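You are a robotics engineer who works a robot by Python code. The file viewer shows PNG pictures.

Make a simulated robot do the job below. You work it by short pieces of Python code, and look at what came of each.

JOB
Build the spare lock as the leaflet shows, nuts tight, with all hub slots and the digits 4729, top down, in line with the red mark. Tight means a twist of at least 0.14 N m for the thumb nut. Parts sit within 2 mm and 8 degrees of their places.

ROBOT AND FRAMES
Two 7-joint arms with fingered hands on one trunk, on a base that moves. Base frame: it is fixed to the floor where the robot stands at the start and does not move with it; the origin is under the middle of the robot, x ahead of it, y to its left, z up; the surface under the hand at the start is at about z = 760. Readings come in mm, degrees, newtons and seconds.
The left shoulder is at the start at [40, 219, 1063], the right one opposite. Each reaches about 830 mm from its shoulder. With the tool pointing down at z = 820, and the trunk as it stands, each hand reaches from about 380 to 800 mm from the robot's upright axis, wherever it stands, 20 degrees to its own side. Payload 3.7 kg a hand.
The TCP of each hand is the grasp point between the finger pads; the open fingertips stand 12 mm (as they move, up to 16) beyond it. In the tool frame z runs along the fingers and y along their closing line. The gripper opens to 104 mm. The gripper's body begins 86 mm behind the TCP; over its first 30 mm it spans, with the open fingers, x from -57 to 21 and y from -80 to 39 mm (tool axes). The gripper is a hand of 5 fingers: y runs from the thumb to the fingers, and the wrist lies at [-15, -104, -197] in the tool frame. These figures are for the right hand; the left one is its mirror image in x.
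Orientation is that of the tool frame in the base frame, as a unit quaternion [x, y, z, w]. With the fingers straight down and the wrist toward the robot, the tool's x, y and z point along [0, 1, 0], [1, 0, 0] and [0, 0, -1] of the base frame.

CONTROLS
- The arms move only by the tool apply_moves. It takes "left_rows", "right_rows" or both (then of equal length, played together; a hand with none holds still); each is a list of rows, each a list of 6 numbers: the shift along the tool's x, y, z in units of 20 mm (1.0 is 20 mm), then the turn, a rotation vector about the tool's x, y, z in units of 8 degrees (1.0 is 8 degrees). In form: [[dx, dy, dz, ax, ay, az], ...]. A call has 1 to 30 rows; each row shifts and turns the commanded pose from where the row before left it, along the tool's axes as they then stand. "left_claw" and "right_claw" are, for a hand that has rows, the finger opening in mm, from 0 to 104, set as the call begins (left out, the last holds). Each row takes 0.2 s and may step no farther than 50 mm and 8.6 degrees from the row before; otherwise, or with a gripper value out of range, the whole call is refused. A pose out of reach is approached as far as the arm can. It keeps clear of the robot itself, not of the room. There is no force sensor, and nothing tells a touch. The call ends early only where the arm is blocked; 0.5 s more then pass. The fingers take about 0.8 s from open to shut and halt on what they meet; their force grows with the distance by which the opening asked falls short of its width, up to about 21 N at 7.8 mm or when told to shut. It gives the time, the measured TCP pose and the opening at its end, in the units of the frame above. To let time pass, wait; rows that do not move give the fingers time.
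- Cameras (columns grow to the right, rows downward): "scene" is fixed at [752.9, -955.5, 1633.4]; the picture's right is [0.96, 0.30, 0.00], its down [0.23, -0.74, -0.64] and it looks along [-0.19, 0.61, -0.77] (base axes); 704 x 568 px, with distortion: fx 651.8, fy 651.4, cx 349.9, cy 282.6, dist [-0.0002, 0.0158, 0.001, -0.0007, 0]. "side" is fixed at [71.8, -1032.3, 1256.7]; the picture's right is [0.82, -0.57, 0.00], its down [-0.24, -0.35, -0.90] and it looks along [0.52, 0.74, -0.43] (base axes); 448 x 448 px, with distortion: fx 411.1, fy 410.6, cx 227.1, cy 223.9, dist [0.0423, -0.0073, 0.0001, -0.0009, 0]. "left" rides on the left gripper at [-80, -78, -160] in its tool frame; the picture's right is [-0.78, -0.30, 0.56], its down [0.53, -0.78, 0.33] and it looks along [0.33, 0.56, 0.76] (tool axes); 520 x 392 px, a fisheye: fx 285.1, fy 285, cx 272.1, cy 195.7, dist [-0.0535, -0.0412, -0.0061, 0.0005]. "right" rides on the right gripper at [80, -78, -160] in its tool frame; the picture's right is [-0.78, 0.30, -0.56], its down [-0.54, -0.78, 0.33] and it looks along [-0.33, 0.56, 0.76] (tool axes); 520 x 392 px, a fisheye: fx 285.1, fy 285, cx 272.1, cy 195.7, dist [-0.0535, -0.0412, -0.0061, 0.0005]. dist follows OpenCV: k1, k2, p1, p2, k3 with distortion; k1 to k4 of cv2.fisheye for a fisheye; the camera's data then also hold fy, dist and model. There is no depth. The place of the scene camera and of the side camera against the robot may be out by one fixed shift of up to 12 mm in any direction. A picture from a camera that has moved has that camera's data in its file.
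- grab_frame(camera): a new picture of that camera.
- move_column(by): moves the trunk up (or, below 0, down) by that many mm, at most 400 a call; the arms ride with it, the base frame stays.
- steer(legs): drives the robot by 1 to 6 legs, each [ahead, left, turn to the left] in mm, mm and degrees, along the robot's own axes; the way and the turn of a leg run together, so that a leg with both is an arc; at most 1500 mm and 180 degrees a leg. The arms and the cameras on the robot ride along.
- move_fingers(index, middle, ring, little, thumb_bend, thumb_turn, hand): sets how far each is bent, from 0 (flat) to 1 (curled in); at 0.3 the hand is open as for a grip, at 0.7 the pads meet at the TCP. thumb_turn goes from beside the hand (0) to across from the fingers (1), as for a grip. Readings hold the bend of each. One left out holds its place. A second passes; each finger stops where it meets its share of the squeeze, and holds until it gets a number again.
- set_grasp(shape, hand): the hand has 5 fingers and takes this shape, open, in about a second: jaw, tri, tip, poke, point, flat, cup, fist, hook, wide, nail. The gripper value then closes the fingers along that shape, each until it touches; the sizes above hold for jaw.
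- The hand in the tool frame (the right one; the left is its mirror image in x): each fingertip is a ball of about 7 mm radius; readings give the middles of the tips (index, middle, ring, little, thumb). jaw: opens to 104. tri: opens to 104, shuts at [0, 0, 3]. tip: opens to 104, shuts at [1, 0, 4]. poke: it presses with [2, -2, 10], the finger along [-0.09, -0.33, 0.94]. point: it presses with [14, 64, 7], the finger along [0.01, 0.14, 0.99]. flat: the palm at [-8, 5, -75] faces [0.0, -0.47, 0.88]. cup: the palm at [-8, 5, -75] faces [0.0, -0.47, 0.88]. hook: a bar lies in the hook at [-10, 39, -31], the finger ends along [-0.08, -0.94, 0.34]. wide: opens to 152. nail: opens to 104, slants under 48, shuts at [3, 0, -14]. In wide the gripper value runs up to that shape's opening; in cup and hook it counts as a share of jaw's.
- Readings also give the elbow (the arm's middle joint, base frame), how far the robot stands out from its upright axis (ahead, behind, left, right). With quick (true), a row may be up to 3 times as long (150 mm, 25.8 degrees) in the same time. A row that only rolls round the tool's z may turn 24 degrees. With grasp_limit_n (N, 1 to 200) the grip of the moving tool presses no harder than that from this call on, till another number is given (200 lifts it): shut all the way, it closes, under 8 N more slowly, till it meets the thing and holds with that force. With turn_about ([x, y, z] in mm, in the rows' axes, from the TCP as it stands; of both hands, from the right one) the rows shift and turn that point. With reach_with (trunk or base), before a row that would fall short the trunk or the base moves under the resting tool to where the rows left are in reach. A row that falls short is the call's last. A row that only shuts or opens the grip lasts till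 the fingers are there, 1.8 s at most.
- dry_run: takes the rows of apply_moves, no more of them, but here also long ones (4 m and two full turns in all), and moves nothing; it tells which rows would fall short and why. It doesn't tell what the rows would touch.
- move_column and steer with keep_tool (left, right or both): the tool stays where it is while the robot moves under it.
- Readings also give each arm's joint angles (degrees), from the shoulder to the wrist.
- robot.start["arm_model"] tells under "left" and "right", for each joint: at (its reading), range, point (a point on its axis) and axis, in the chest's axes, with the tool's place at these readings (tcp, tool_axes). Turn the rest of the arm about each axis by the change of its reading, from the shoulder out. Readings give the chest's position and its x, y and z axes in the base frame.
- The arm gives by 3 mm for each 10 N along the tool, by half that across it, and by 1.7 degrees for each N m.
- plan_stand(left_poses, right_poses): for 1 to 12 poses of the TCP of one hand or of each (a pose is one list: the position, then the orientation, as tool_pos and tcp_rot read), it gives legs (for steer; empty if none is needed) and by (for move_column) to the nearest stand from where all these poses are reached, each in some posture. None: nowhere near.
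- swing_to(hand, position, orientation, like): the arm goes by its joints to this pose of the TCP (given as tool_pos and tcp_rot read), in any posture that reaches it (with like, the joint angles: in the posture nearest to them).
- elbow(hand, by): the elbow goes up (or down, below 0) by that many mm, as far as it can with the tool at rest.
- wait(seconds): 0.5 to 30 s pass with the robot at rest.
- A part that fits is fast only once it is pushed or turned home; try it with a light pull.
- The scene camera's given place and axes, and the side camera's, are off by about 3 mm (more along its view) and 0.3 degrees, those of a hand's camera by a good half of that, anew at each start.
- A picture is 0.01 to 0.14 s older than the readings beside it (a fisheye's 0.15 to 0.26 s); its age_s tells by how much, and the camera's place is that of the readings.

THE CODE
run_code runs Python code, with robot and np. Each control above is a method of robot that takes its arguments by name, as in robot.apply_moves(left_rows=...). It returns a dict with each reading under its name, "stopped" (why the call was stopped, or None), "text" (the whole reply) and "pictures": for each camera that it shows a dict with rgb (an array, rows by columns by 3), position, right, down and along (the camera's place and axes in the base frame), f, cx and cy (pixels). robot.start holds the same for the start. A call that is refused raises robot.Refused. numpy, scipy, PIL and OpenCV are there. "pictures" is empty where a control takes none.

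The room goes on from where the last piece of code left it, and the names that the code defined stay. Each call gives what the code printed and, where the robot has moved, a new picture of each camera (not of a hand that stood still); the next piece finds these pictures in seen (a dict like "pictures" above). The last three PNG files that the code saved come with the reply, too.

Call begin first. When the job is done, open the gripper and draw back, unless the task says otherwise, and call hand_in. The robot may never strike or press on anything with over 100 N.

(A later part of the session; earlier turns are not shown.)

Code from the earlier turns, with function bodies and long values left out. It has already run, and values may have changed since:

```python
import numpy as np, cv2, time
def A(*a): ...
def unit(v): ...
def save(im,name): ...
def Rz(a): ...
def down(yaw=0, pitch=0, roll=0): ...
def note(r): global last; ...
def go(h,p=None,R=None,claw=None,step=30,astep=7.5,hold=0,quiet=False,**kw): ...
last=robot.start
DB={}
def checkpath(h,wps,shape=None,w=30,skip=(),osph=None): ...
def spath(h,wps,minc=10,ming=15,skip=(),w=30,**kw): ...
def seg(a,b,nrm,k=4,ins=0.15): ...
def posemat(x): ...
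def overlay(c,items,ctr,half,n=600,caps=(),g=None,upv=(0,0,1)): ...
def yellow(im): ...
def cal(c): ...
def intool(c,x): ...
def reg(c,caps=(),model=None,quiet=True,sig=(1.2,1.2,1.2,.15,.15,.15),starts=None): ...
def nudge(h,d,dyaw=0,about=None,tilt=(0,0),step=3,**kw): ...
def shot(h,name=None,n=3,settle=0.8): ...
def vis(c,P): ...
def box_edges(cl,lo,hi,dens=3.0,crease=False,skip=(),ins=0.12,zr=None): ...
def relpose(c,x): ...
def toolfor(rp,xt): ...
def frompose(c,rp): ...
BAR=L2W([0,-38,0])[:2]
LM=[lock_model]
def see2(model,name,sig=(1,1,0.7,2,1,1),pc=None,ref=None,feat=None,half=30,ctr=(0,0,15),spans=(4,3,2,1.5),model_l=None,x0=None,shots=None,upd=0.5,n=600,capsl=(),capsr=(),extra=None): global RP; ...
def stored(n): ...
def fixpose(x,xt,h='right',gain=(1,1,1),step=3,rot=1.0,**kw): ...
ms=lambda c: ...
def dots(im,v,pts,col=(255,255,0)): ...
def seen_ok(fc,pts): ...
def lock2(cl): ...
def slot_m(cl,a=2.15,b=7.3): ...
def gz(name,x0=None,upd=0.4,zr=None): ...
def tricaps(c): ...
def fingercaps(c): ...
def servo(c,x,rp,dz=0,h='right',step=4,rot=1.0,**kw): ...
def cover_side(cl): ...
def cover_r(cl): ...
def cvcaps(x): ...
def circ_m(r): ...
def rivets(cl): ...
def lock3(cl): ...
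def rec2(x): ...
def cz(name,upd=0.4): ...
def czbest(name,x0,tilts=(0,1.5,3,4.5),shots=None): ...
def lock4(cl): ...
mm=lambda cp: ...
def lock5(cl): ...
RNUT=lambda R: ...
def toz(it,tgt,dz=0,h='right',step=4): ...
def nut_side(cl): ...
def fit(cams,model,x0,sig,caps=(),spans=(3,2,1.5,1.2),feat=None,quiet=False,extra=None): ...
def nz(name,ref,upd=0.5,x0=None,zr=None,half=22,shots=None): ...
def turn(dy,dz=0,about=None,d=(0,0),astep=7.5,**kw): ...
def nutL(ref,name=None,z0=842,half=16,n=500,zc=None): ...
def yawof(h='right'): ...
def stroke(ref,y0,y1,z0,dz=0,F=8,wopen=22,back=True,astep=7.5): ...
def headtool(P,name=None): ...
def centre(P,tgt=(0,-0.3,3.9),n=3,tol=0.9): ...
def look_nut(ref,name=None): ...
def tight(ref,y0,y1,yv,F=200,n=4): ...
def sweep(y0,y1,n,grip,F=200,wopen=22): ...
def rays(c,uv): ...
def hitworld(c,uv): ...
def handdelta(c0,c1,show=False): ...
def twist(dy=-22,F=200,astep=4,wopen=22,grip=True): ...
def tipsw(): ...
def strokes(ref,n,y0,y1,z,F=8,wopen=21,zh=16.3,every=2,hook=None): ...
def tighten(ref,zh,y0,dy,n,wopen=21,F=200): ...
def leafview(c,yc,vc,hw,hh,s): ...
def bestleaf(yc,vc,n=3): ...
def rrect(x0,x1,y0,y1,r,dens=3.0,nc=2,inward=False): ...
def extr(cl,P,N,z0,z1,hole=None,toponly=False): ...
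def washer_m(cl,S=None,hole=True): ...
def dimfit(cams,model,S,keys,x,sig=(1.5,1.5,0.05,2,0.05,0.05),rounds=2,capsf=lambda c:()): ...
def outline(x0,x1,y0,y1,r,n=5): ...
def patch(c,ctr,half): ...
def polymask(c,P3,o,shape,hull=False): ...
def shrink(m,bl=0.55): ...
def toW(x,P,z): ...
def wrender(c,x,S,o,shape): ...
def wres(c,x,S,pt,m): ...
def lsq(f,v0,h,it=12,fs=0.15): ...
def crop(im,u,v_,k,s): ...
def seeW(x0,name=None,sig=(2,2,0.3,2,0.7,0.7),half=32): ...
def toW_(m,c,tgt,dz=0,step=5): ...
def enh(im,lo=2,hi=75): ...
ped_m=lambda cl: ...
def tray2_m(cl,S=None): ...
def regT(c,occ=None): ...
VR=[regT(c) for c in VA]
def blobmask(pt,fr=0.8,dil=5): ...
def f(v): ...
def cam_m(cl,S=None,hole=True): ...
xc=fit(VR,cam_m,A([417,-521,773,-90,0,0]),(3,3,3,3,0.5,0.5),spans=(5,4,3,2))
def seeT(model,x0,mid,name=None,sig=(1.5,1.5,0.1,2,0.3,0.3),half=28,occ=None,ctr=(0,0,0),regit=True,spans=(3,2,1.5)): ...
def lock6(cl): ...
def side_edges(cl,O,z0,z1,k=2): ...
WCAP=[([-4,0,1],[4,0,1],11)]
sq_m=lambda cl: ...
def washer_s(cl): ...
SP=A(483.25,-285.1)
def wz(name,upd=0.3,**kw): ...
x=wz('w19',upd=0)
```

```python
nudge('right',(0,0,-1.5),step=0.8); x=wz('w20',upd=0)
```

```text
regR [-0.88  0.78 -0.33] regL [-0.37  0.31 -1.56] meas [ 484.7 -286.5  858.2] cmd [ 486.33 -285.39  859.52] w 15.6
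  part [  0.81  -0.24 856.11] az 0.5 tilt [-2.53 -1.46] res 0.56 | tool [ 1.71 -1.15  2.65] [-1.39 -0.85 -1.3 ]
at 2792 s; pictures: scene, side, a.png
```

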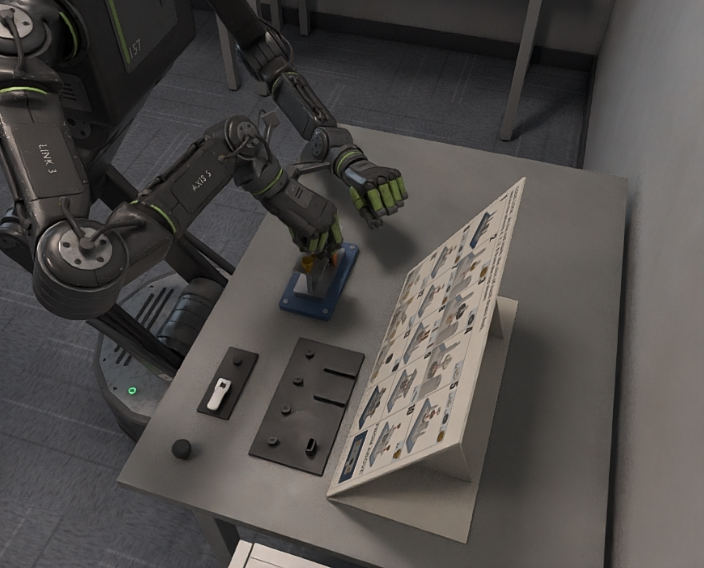

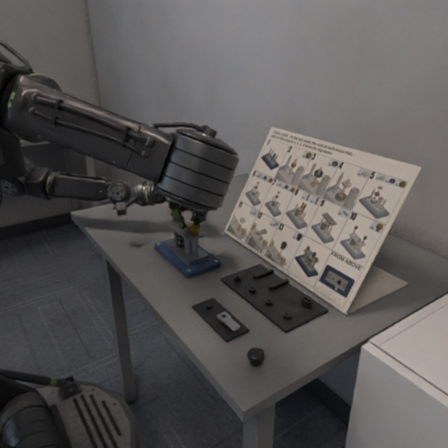

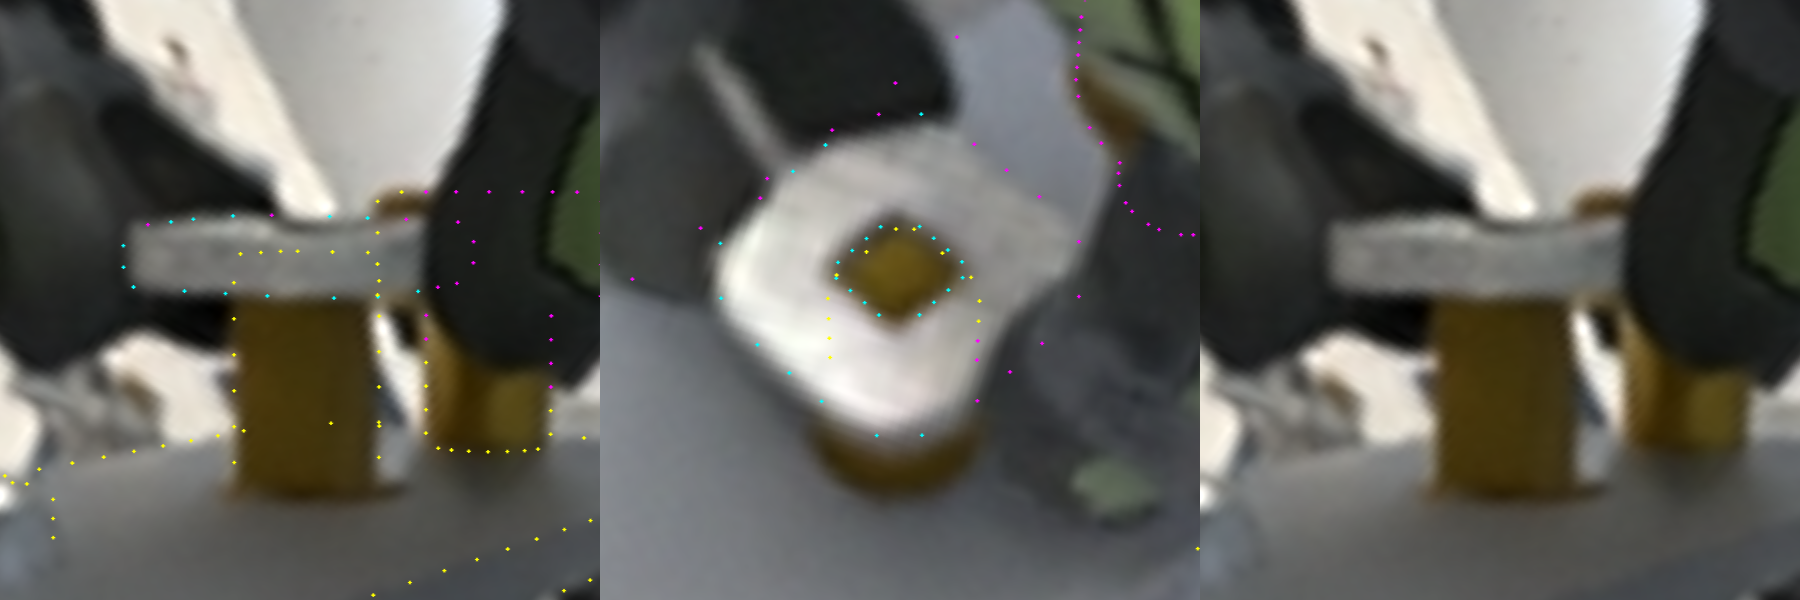

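```python
nudge('right',(-0.2,0,-3),step=1); x=wz('w21',upd=0); ia=see2.ims
if x[2]<854.5:
    nudge('right',(0,0,850.3-x[2]),step=1); x=wz('w22',upd=0)
save(np.hstack([ia[2],see2.ims[0],see2.ims[1]]),'a.png')
```

```text
regR [-1.14 -0.05  0.34] regL [-0.47  0.37 -1.48] meas [ 484.5 -286.7  856.6] cmd [ 486.13 -285.39  856.52] w 15.1
  part [  0.46   0.24 853.93] az 0.9 tilt [-0.79  0.37] res 0.70 | tool [ 2.08 -0.98  2.67] [-1.07  0.84  0.55]
regR [-0.75 -0.93  0.52] regL [-0.58  0.39 -1.48] meas [ 482.3 -288.6  852.8] cmd [ 486.13 -285.39  852.89] w 15.1
  part [ -0.    -0.11 849.32] az 1.3 tilt [0.84 1.27] res 0.51 | tool [ 2.09 -0.91  3.03] [-0.66  1.63  2.22]
at 2797 s; pictures: scene, right, side, a.png
```

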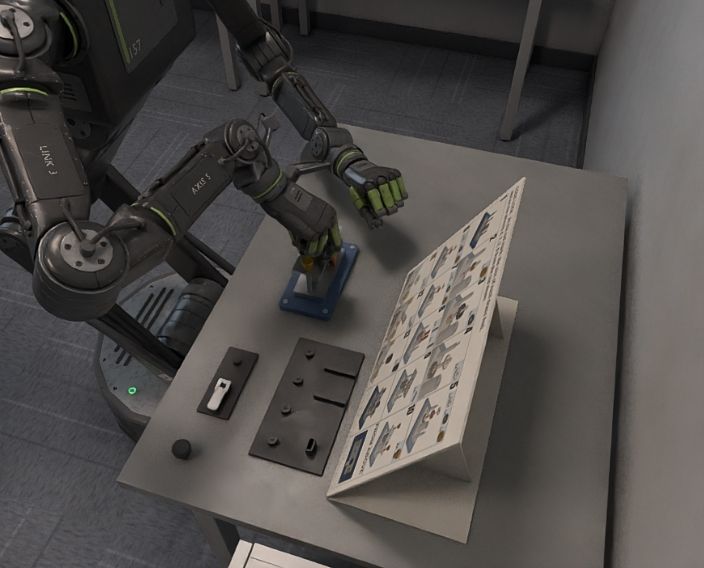

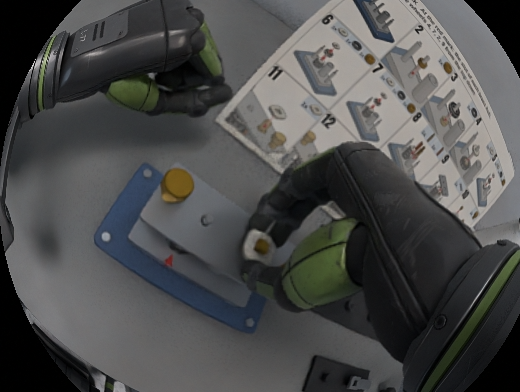

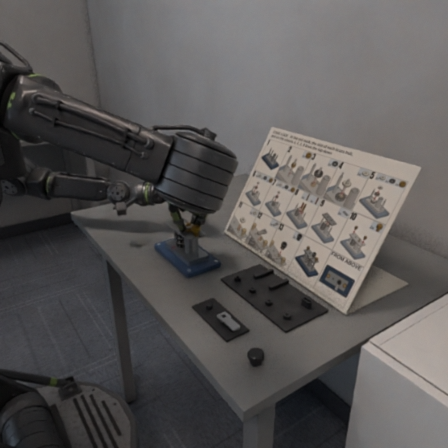

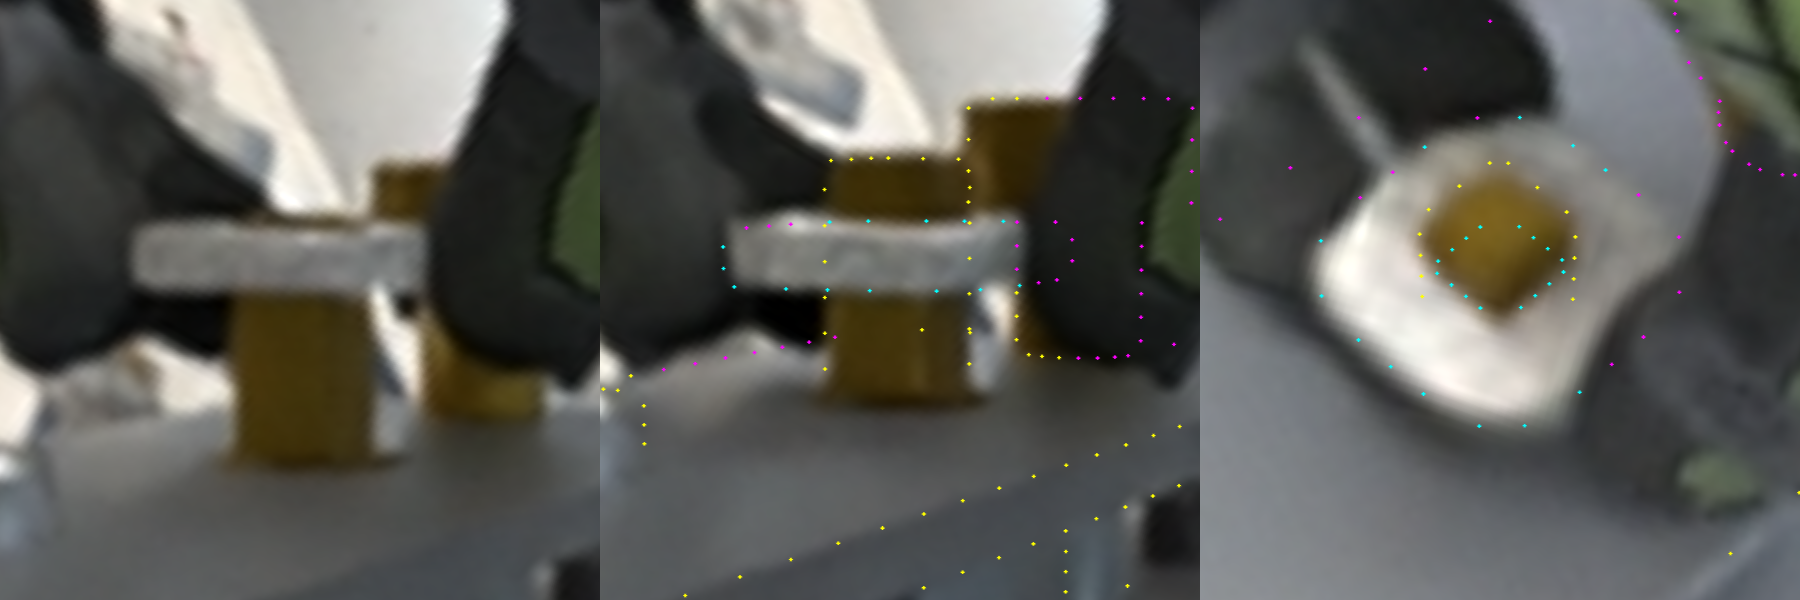

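```python
go('right',claw=24,hold=4,quiet=True)
nudge('right',(0,0,32),step=6)
x=wz('w23',upd=0,x0=A([*SP,841,0,0,0]))
```

```text
regR [-0.72 -0.4  -0.13] regL [-0.45  0.36 -1.51] meas [ 483.4 -286.5  883.9] cmd [ 486.13 -285.39  884.89] w 22.7
  part [  0.42   0.07 840.84] az 359.1 tilt [3.88 4.69] res 0.54 | tool [ 2.35 -1.27 43.54] [-2.93  5.01  5.31]
at 2801 s; pictures: scene, right, side, a.png
```

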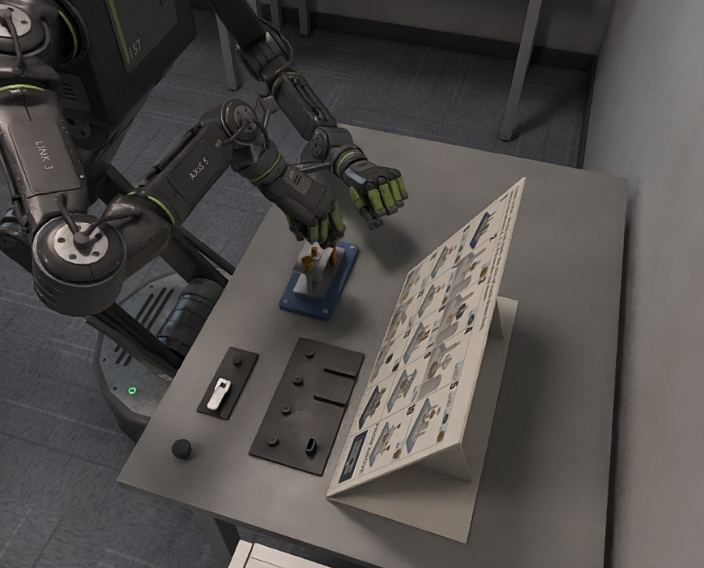

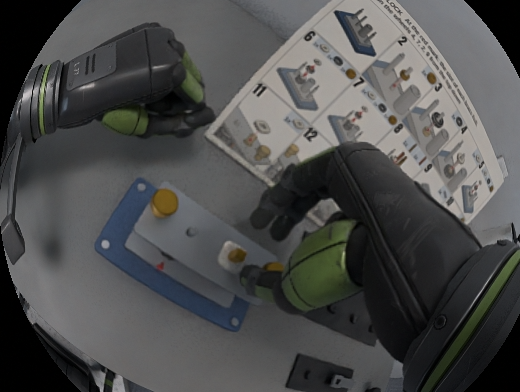

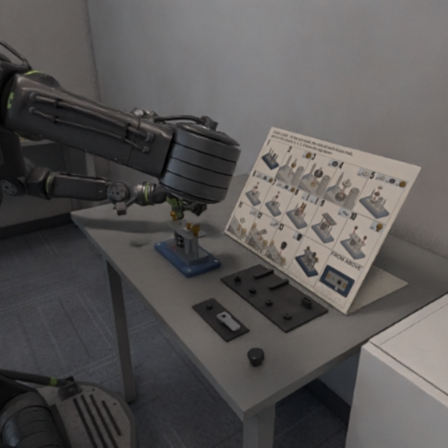

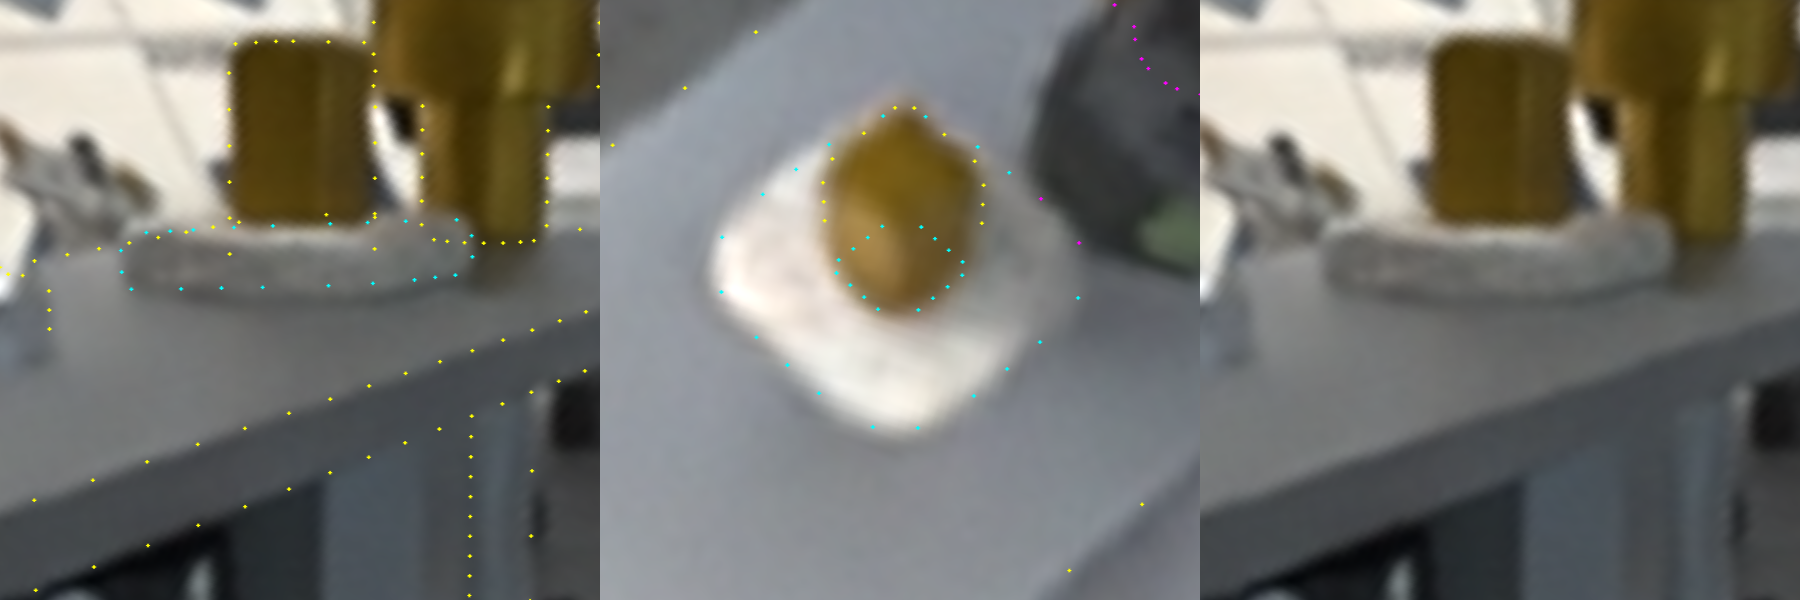

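```python
CS=dict(a=10.0,r=2.2,h=4.3,t=2.4,b=8.0,l=40.0,rt=4.0)
best=[]
for a in (9.75,10,10.25):
    for l in (39.5,40,40.5):
        for b in (7.75,8.0):
            S=dict(CS,a=a,l=l,b=b); xx=fit(VR[:6],lambda cl:cam_m(cl,S),xc,(1,1,1,2,0.3,0.3),caps=(),spans=(2,1.5),quiet=True); best.append((fit.res,a,l,b,xx))
best.sort(key=lambda t:t[0]); print(best[:3]); CS.update(a=best[0][1],l=best[0][2],b=best[0][3]); xc=best[0][4].copy(); xc[4:]=0
OCC=[(A(417,-520,776),A(417,-555,776),14)]
CMID=((CS['l']-CS['a'])/2,0,0.6); p,R=posemat(xc); pc_=p+R@A(CMID); yw=xc[3]+180; print(pc_,yw)
spath('right',[((470,-400,915),down(20)),((425,-530,880),down(60)),((pc_[0],pc_[1],835),down(yw))],w=58,claw=58,skip=('lock',))
print(checkpath('right',[((pc_[0],pc_[1],778),None)],w=58,skip=('tray2',)))
x,m,c=seeT(cam_m,xc,CMID,'c20',sig=(1.5,1.5,0.1,2,0.2,0.2),half=42,ctr=CMID)
```

```text
[(np.float64(0.500713973616487), 10, 39.5, 8.0, array([ 416.9 , -521.32,  775.23,  -90.5 ,    0.55,    0.64])), (np.float64(0.501690601218475), 10, 40.5, 8.0, array([ 416.9 , -521.36,  775.24,  -90.5 ,    0.5 ,    0.65])), (np.float64(0.5223235746916621), 9.75, 39.5, 8.0, array([ 416.88, -521.14,  775.42,  -90.53,    0.59,    0.58]))]
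[ 416.77 -536.07  775.83] 89.50290625447683
clear 41 tray2, gap 89; every row is in reach
right at [ 415.8 -538.1  837.5] err [-0.97 -2.03  2.5 ] [-0.34  0.23  0.5 ] w 57.4 t 2804.6
clear 4 table, gap 298; every row is in reach
reg [0.17 0.11 1.02] x [ 416.81 -521.39  775.23  -90.75    0.01   -0.  ] res 0.54 mid in tool [-1.86  2.21 60.68] [179.5   -0.3   -0.11] meas [ 415.3 -538.4  837.4] w 57.4
at 2805 s; pictures: scene, right, side, a.png
```

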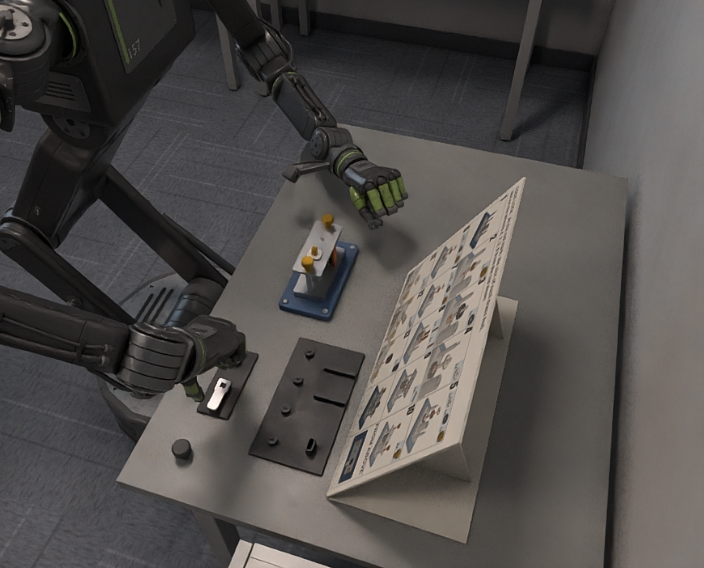

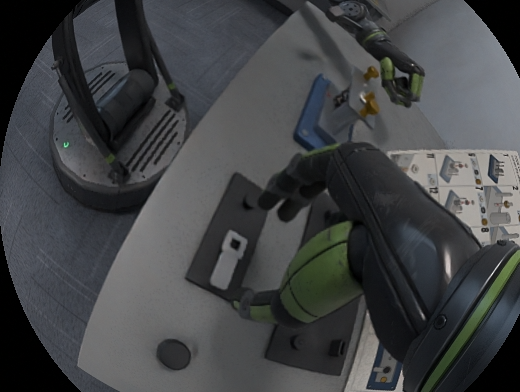

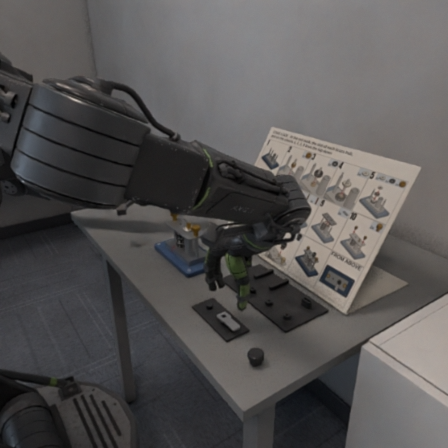

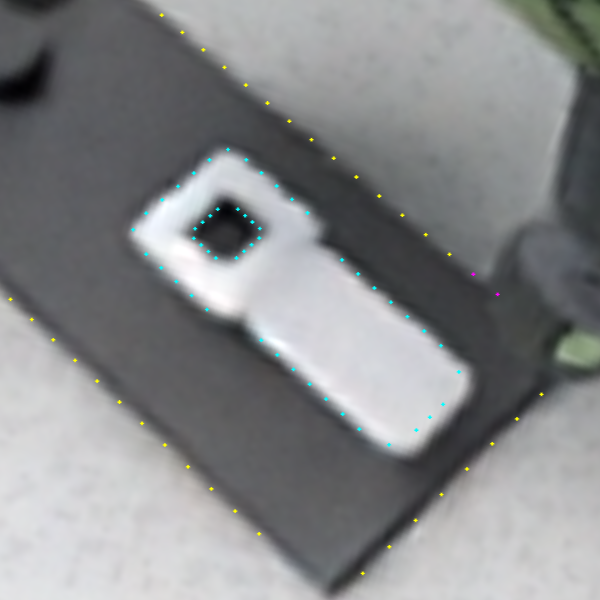

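```python
CS['l']=40.6; CMID=((CS['l']-CS['a'])/2,0,0.5); CM=A(0.2,0.3,3.0)
toW_(m,c,CM,16,8); x,m,c=seeT(cam_m,xc,CMID,sig=(1.5,1.5,0.1,2,0.2,0.2),half=42,ctr=CMID); print('rest',c['tool'][1]@(m-CM)); ia=seeT.im
toW_(m,c,CM,0.4,4); x,m,c=seeT(cam_m,xc,CMID,'c21',sig=(1.5,1.5,0.1,2,0.2,0.2),half=42,ctr=CMID); print('rest',c['tool'][1]@(m-CM),last['right_fingertips'])
save(np.hstack([ia,seeT.im]),'a.png')
```

```text
reg [ 1.6  -0.88  0.74] x [ 416.76 -521.37  775.22  -90.71    0.02    0.01] res 0.62 mid in tool [-0.93 -1.06 18.93] [179.44  -0.34  -0.14] meas [ 417.5 -537.2  794.8] w 57.4
rest [  1.09  -1.45 -15.92]
reg [0.42 0.01 0.96] x [ 416.9  -521.67  775.23  -90.93    0.      0.  ] res 0.70 mid in tool [0.84 1.76 4.32] [179.24  -0.35  -0.22] meas [ 418.8 -538.9  781.3] w 57.4
rest [-0.64  1.45 -1.33] [[8.1, 36.2, 3.8], [-9.5, 36.1, 4.5], [-24.9, -6.8, -55.7], [-36.6, -7.9, -61.4], [-0.4, -36.7, 3.6]]
at 2810 s; pictures: scene, right, side, a.png
```

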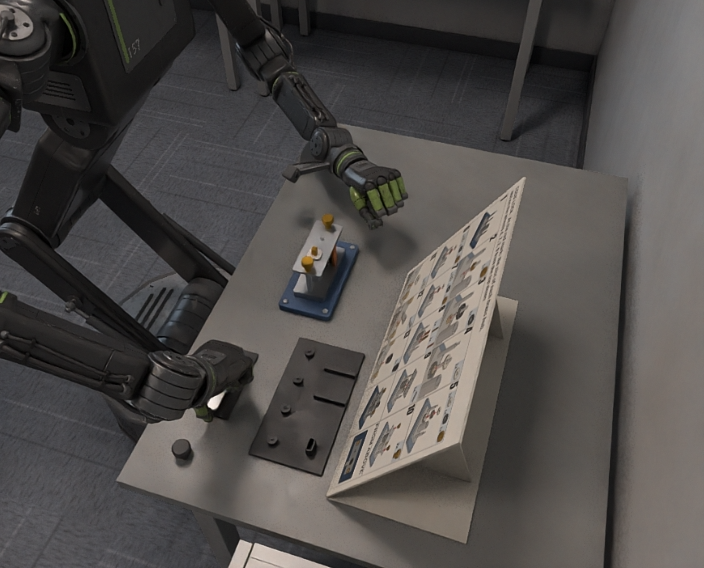

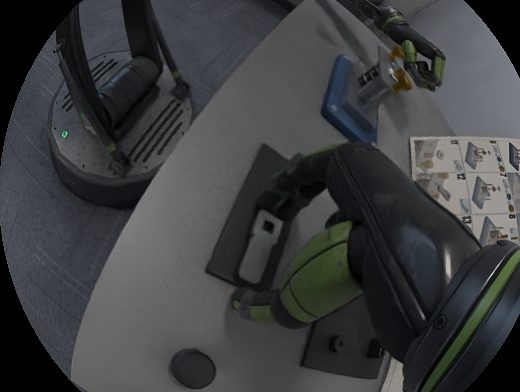

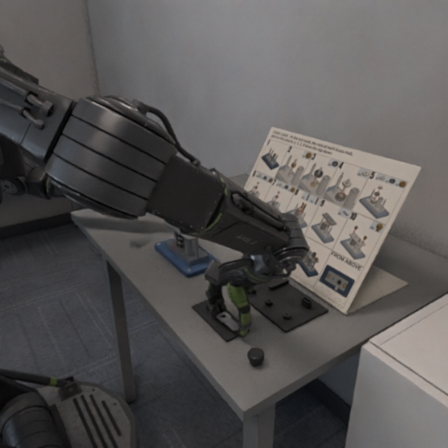

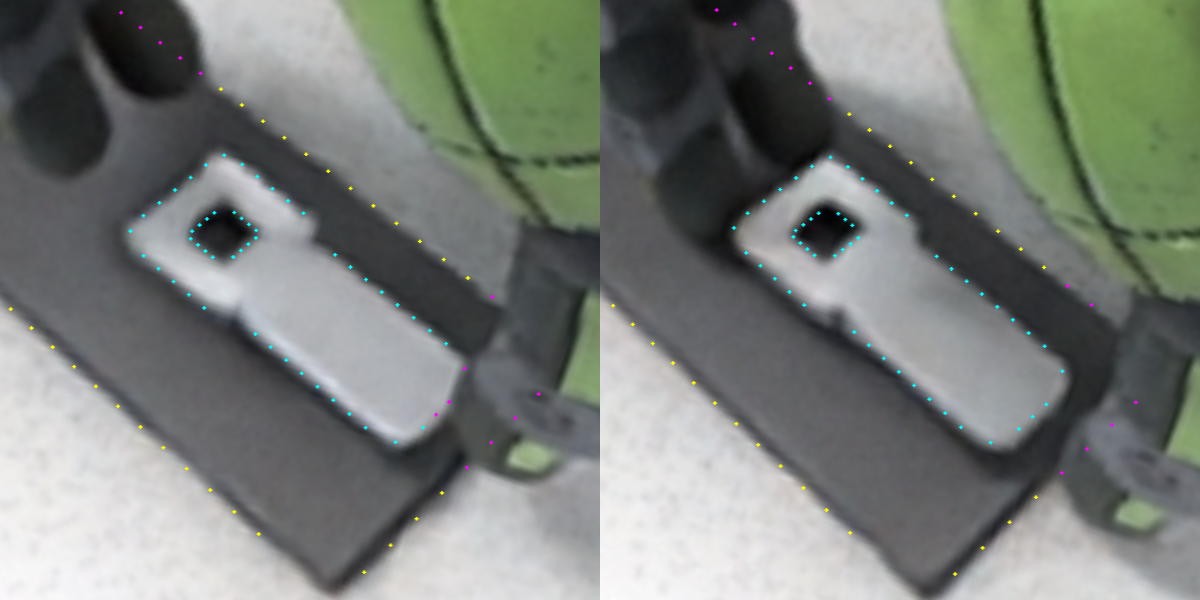

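```python
CM=A(-0.2,0.0,3.1)
for i in range(3):
    d=c['tool'][1]@(m-CM)
    if np.abs(d).max()<0.9: break
    nudge('right',0.85*d); x,m,c=seeT(cam_m,xc,CMID,sig=(1.5,1.5,0.1,2,0.2,0.2),half=42,ctr=CMID)
if np.abs(c['tool'][1]@(m-CM)).max()<1.3:
    go('right',claw=0,hold=4,quiet=True,grasp_limit_n=6)
    x,m,c=seeT(cam_m,x,CMID,'c22',sig=(1.5,1.5,0.5,3,1.5,1.5),half=42,ctr=CMID); RP=relpose(c,x); ia=seeT.im; print(last['right_fingertips'])
    nudge('right',(0,0,10),step=4)
    c=cal(shot('right')); x,m,c=seeT(cam_m,frompose(c,RP),CMID,sig=(1.5,1.5,0.5,3,3,3),regit=False,half=42,ctr=CMID); ib=seeT.im
    note(robot.wait(seconds=3)); x,m,c=seeT(cam_m,x,CMID,'c23',sig=(1.5,1.5,0.5,3,3,3),regit=False,half=42,ctr=CMID)
    save(np.hstack([ia,ib,seeT.im]),'a.png')
```

```text
reg [0.77 0.21 1.09] x [ 416.66 -521.87  775.24  -90.89    0.04    0.  ] res 0.71 mid in tool [ 0.3  -0.    2.21] [179.34  -0.35  -0.19] meas [ 418.  -537.   779.1] w 57.4
reg [0.74 0.26 1.14] x [ 416.73 -522.43  775.18  -90.21    0.26    0.77] res 0.67 mid in tool [ 0.09 -0.53  2.33] [-179.98   -0.57    0.58] meas [ 418.  -537.   779.2] w 47.4
[[8.9, 30.5, 4.3], [-8.0, 31.7, 4.2], [-24.3, -5.2, -65.2], [-37.1, -6.2, -71.3], [0.1, -31.5, 3.1]]
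reg  x [ 417.72 -522.73  787.74  269.34    0.6    -0.83] res 0.51 mid in tool [ 0.26 -1.08  2.42] [179.55  -0.91  -0.96] meas [ 417.5 -537.6  790.1] w 48.0
reg  x [ 417.57 -522.48  787.75  269.97    0.25   -0.12] res 0.60 mid in tool [ 0.24 -0.83  2.32] [-179.81   -0.56   -0.26] meas [ 417.5 -537.6  790.1] w 47.5
at 2820 s; pictures: scene, right, side, a.png
```

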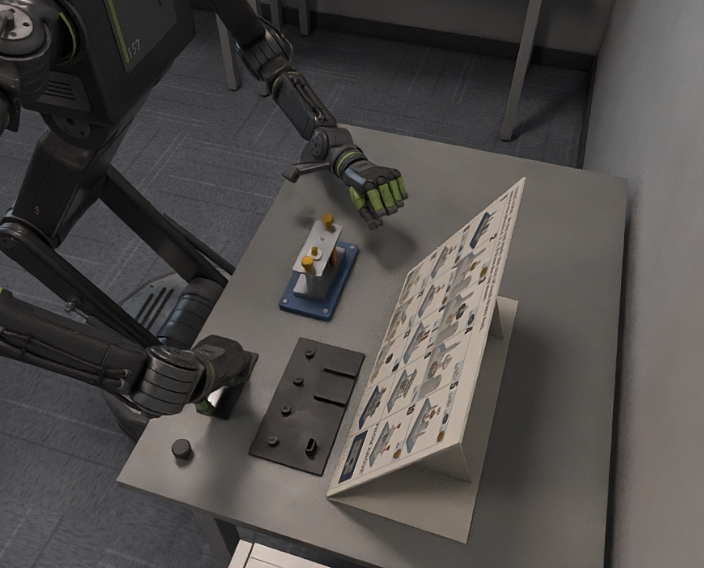

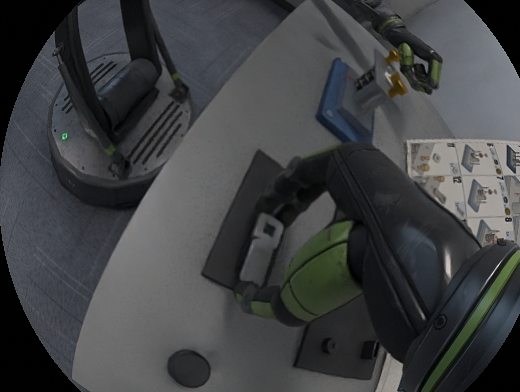

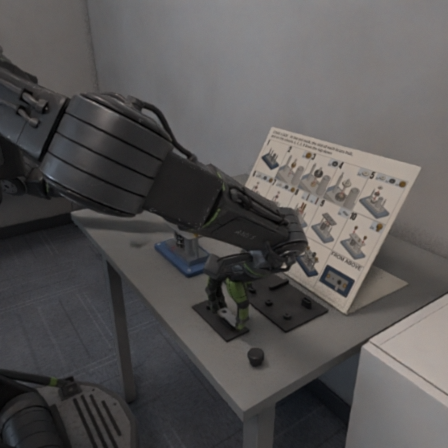

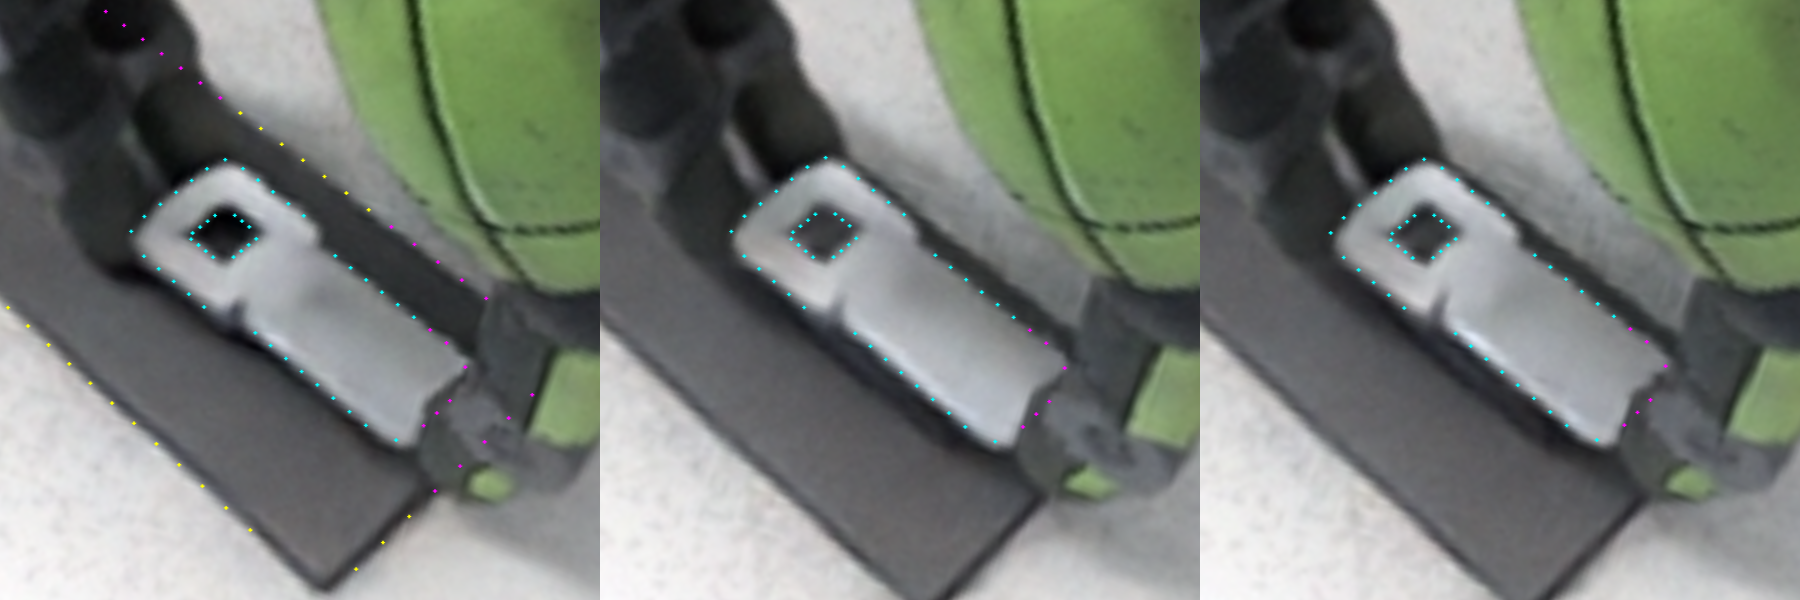

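```python
RP=relpose(c,x); CZ=[-1.5,2.4]
def cam_s(cl):
    if abs(cl[2])>40: return cam_m(cl)
    S=CS; P1,N1=rrect(-S['a'],S['a'],-S['a'],S['a'],S['r'],nc=1); m1=~((P1[:,0]>S['a']-1.5))
    P2,N2=rrect(0,S['l'],-S['b'],S['b'],S['rt'],nc=1); m2=P2[:,0]>S['a']+3
    P=np.vstack([P1[m1],P2[m2]]); N=np.vstack([N1[m1],N2[m2]]); f=((cl[:2]-P)*N).sum(1)>0; g=np.abs((N*unit(cl[:2])).sum(1))>0.35
    E=side_edges(cl,np.vstack([outline(-S['a'],S['a'],-S['a'],S['a'],S['r']),outline(0,S['l'],-S['b'],S['b'],S['rt'])]),*CZ)
    for z,s in ((CZ[1],1),(CZ[0],-1)):
        m=g&(f if (cl[2]-z)*s<0 else ~f); E.append((np.c_[P[m],np.full(m.sum(),z)],np.c_[-N[m,1],N[m,0],np.zeros(m.sum())],np.tile([0,0,float(s)],(m.sum(),1))))
    return E
CCAP=[([0,0,0.5],[34,0,0.5],12)]
def cz(name,upd=0.3,half=32,**kw): return see2(cam_m,name,pc=CCAP,ref=SP,model_l=cam_s,half=half,ctr=(10,0,-3),sig=(1,1,1,1.5,1.5,1.5),upd=upd,spans=(3,2,1.5),**kw)
pt,Rt=toolfor(RP,A([*SP,880,179.5,0,0]))
spath('right',[((418,-535,850),None),((440,-450,890),down(45)),((462,-340,905),Rt),(pt,None)],w=47,skip=('tray2','lock'),minc=8)
x=cz('c24',upd=0.5)
```

```text
clear 29 table, gap 80; every row is in reach
right at [ 466.  -288.2  882.1] err [-2.8  -2.98 -0.71] [-0.67 -0.15  0.21] w 47.0 t 2824.4
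regR [-0.82 -0.11 -1.08] regL [-0.43  0.29 -1.58] meas [ 466.  -287.4  880.9] cmd [ 468.8  -285.22  882.81] w 46.9
  part [ -1.59  -3.3  878.38] az 180.9 tilt [-1.15  0.57] res 0.54 | tool [-1.45 14.6   3.85] [-178.75    0.02   -0.77]
at 2826 s; pictures: scene, right, side, a.png
```

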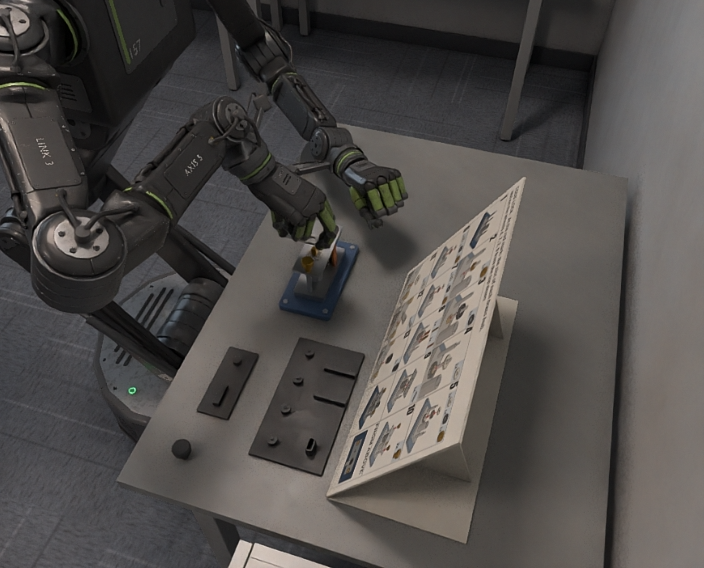

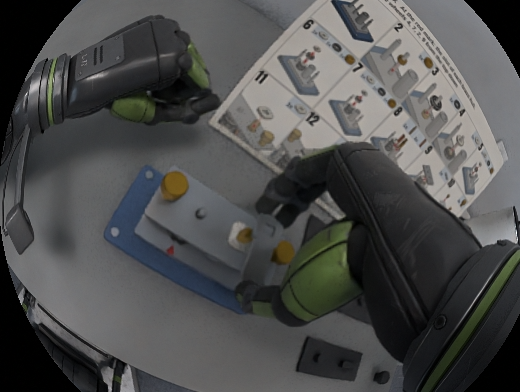

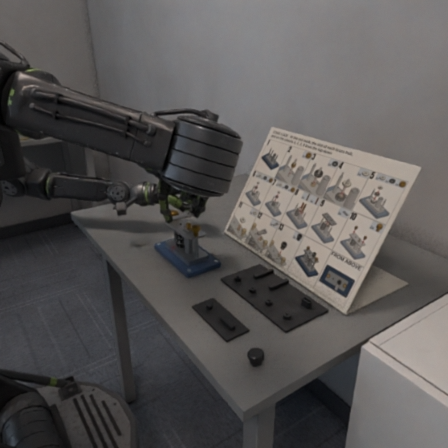

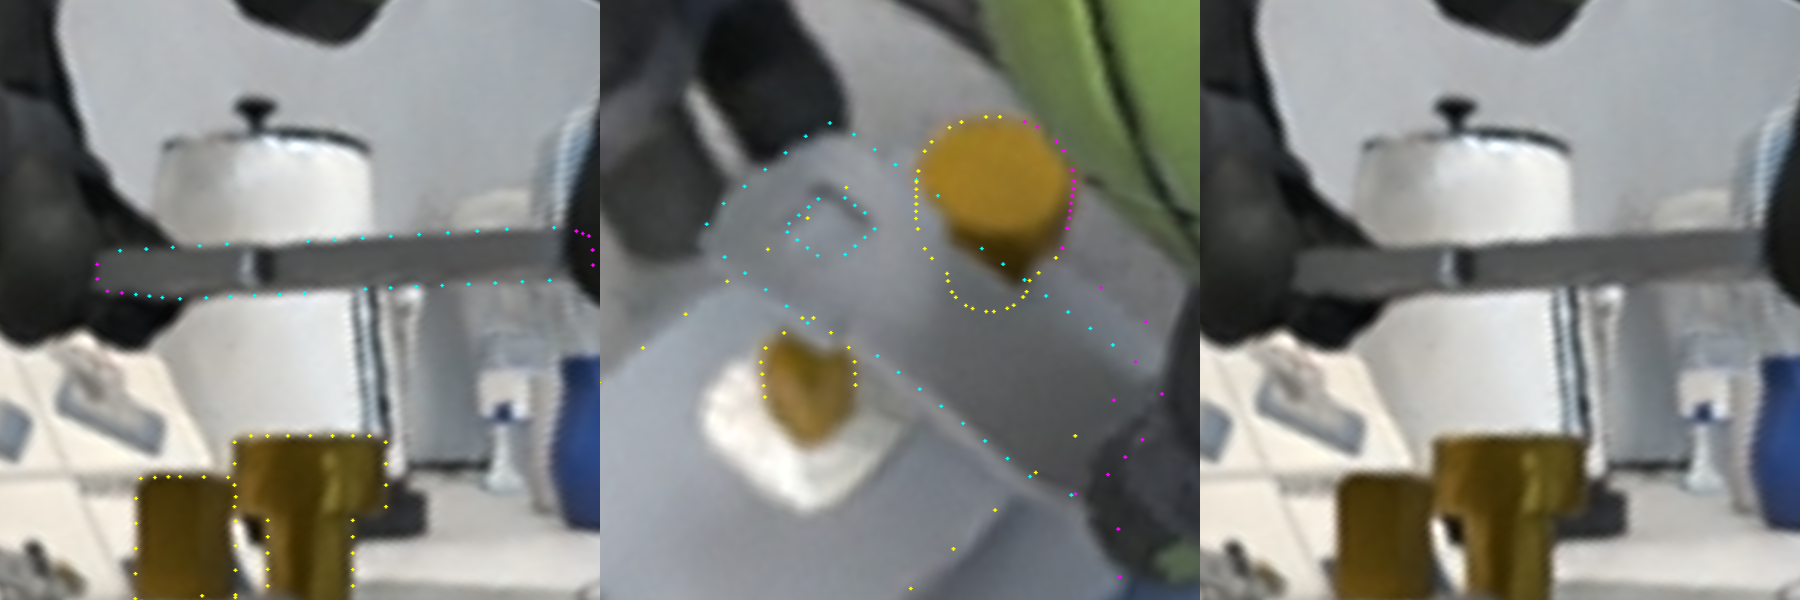

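```python
RP0=relpose(DB['c23'] if 0 else c,x) if 0 else None
nudge('right',np.r_[SP-x[:2]-A(0,0.7),868-x[2]],step=5); x=cz('c25',upd=0.0); ia=see2.ims
nudge('right',np.r_[0.8*(SP-x[:2]),861.3-x[2]],step=4); x=cz('c26',upd=0.0,half=24)
save(np.hstack([ia[1],see2.ims[0],see2.ims[1]]),'a.png')
```

```text
regR [-0.61 -0.13  0.55] regL [-0.42  0.37 -1.58] meas [ 468.1 -286.   873.1] cmd [ 470.39 -282.62  872.43] w 47.0
  part [ -0.4   -1.38 868.38] az 180.6 tilt [-1.75  0.59] res 0.43 | tool [-1.71 13.9   3.86] [-179.09    0.     -1.35]
regR [0.05 0.85 1.02] regL [-0.39  0.32 -1.61] meas [ 469.7 -282.5  866.6] cmd [ 470.71 -281.52  865.35] w 47.8
  part [  1.33   0.14 861.52] az 180.2 tilt [-1.09  0.67] res 0.45 | tool [-1.75 14.47  3.85] [-179.5     0.1    -0.78]
at 2830 s; pictures: scene, right, side, a.png
```

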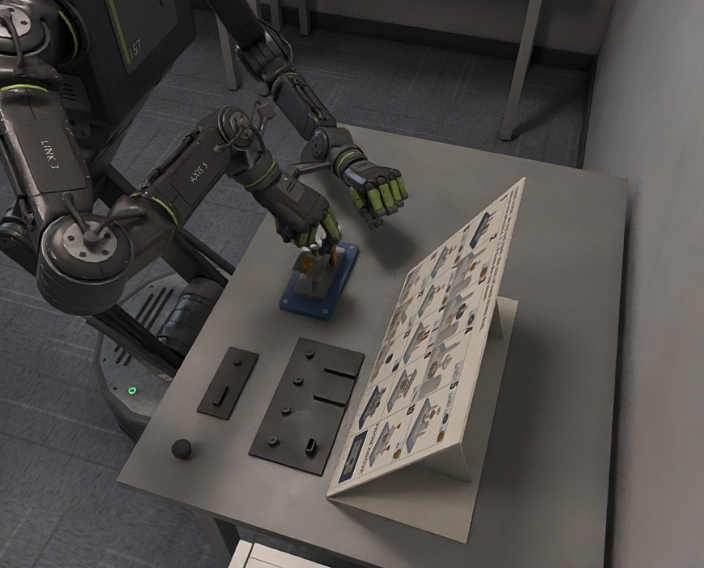

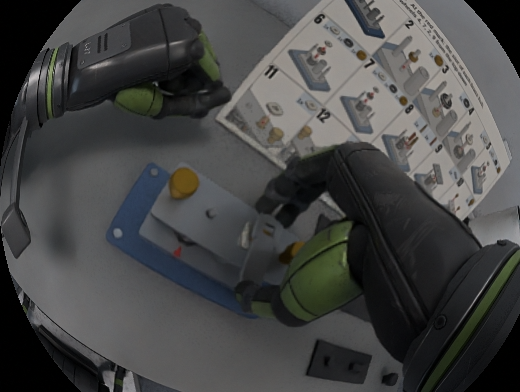

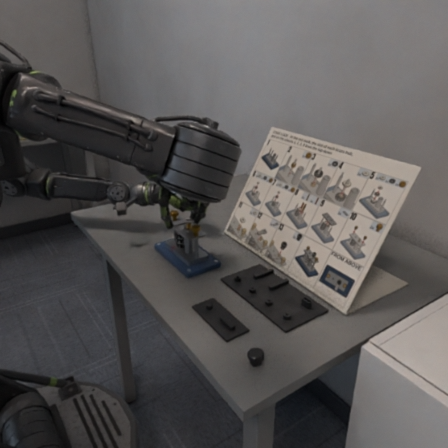

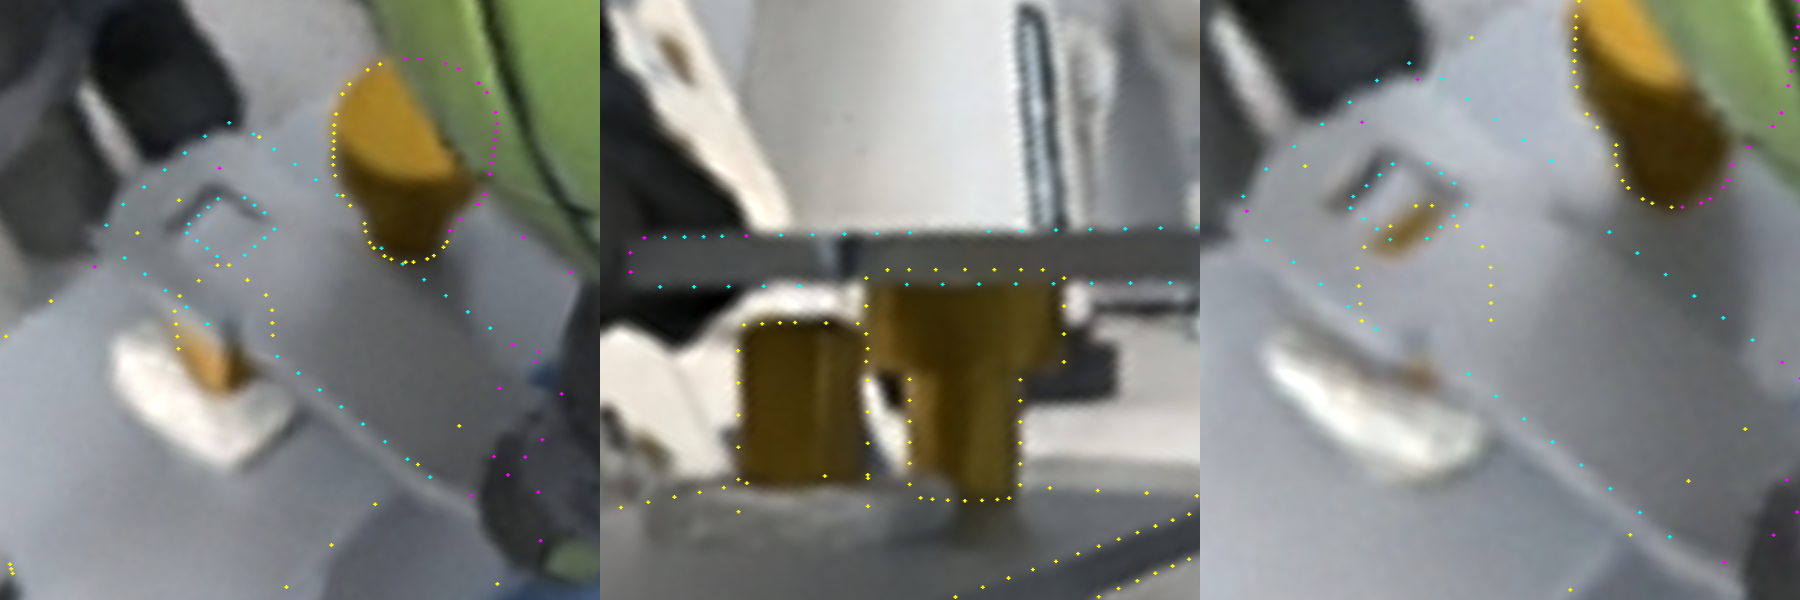

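```python
c23=cal(DB['c23']); cr,cl=see2.c
rp0=(A(-0.3,15.0,3.85),down(0).T@Rz(180))
xx=fit([c23],cam_m,frompose(c23,rp0),(1.5,1.5,0.02,2,0.3,0.3),caps=fingercaps(c23),spans=(3,2,1.5)); RPC=relpose(c23,xx); print(RPC[0],intool(c23,xx))
def topface(cl):
    S=CS; E=[]
    P,N=rrect(-S['a'],S['a'],-S['a'],S['a'],S['r'],nc=1,dens=2); m=~((P[:,0]>S['a']-1.5)&(np.abs(P[:,1])<S['b'])); E.append(extr(cl,P[m],N[m],0,S['t'],toponly=True))
    P,N=rrect(0,S['l'],-S['b'],S['b'],S['rt'],nc=1); m=P[:,0]>S['a']+3; E.append(extr(cl,P[m],N[m],0,S['t'],toponly=True))
    P,N=rrect(-S['h'],S['h'],-S['h'],S['h'],0,dens=1.5,inward=True); E.append(extr(cl,P,N,0,S['t'],toponly=True)); return E
sqtop=lambda cl:[seg([a*3.9,b*3.9,0],[c_*3.9,d*3.9,0],[0,0,1],4,0.05) for a,b,c_,d in ((1,1,1,-1),(1,-1,-1,-1),(-1,-1,-1,1),(-1,1,1,1))]
def cview(cr,cl):
    xr=frompose(cr,RPC); print('by hand pose',xr[:2]-SP,xr[2:])
    return xr,[overlay(cl,[(cam_s,xr)],xr[:3]+A(0,0,-3),18,600),overlay(cr,[(topface,xr),(sqtop,A([*SP,856.7,0,0,0]),(255,255,0))],xr[:3],16,600),overlay(cr,[],xr[:3],16,600)]
xr,ims=cview(cr,cl); ims[0]=overlay(c23,[(topface,xx)],xx[:3],16,600); save(np.hstack(ims),'a.png')
```

```text
fit [ 418.17 -521.8   786.56  269.6    -0.3     0.11] sd [0.11 0.14 0.02 0.35 0.29 0.29] res 0.60 n [47]
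[-0.31 15.16  3.85] (array([-0.31, 15.16,  3.85]), array([179.82,  -0.01,  -0.03]))
by hand pose [2.03 1.57] [861.51 179.51  -0.34   0.56]
at 2830 s; pictures: a.png
```

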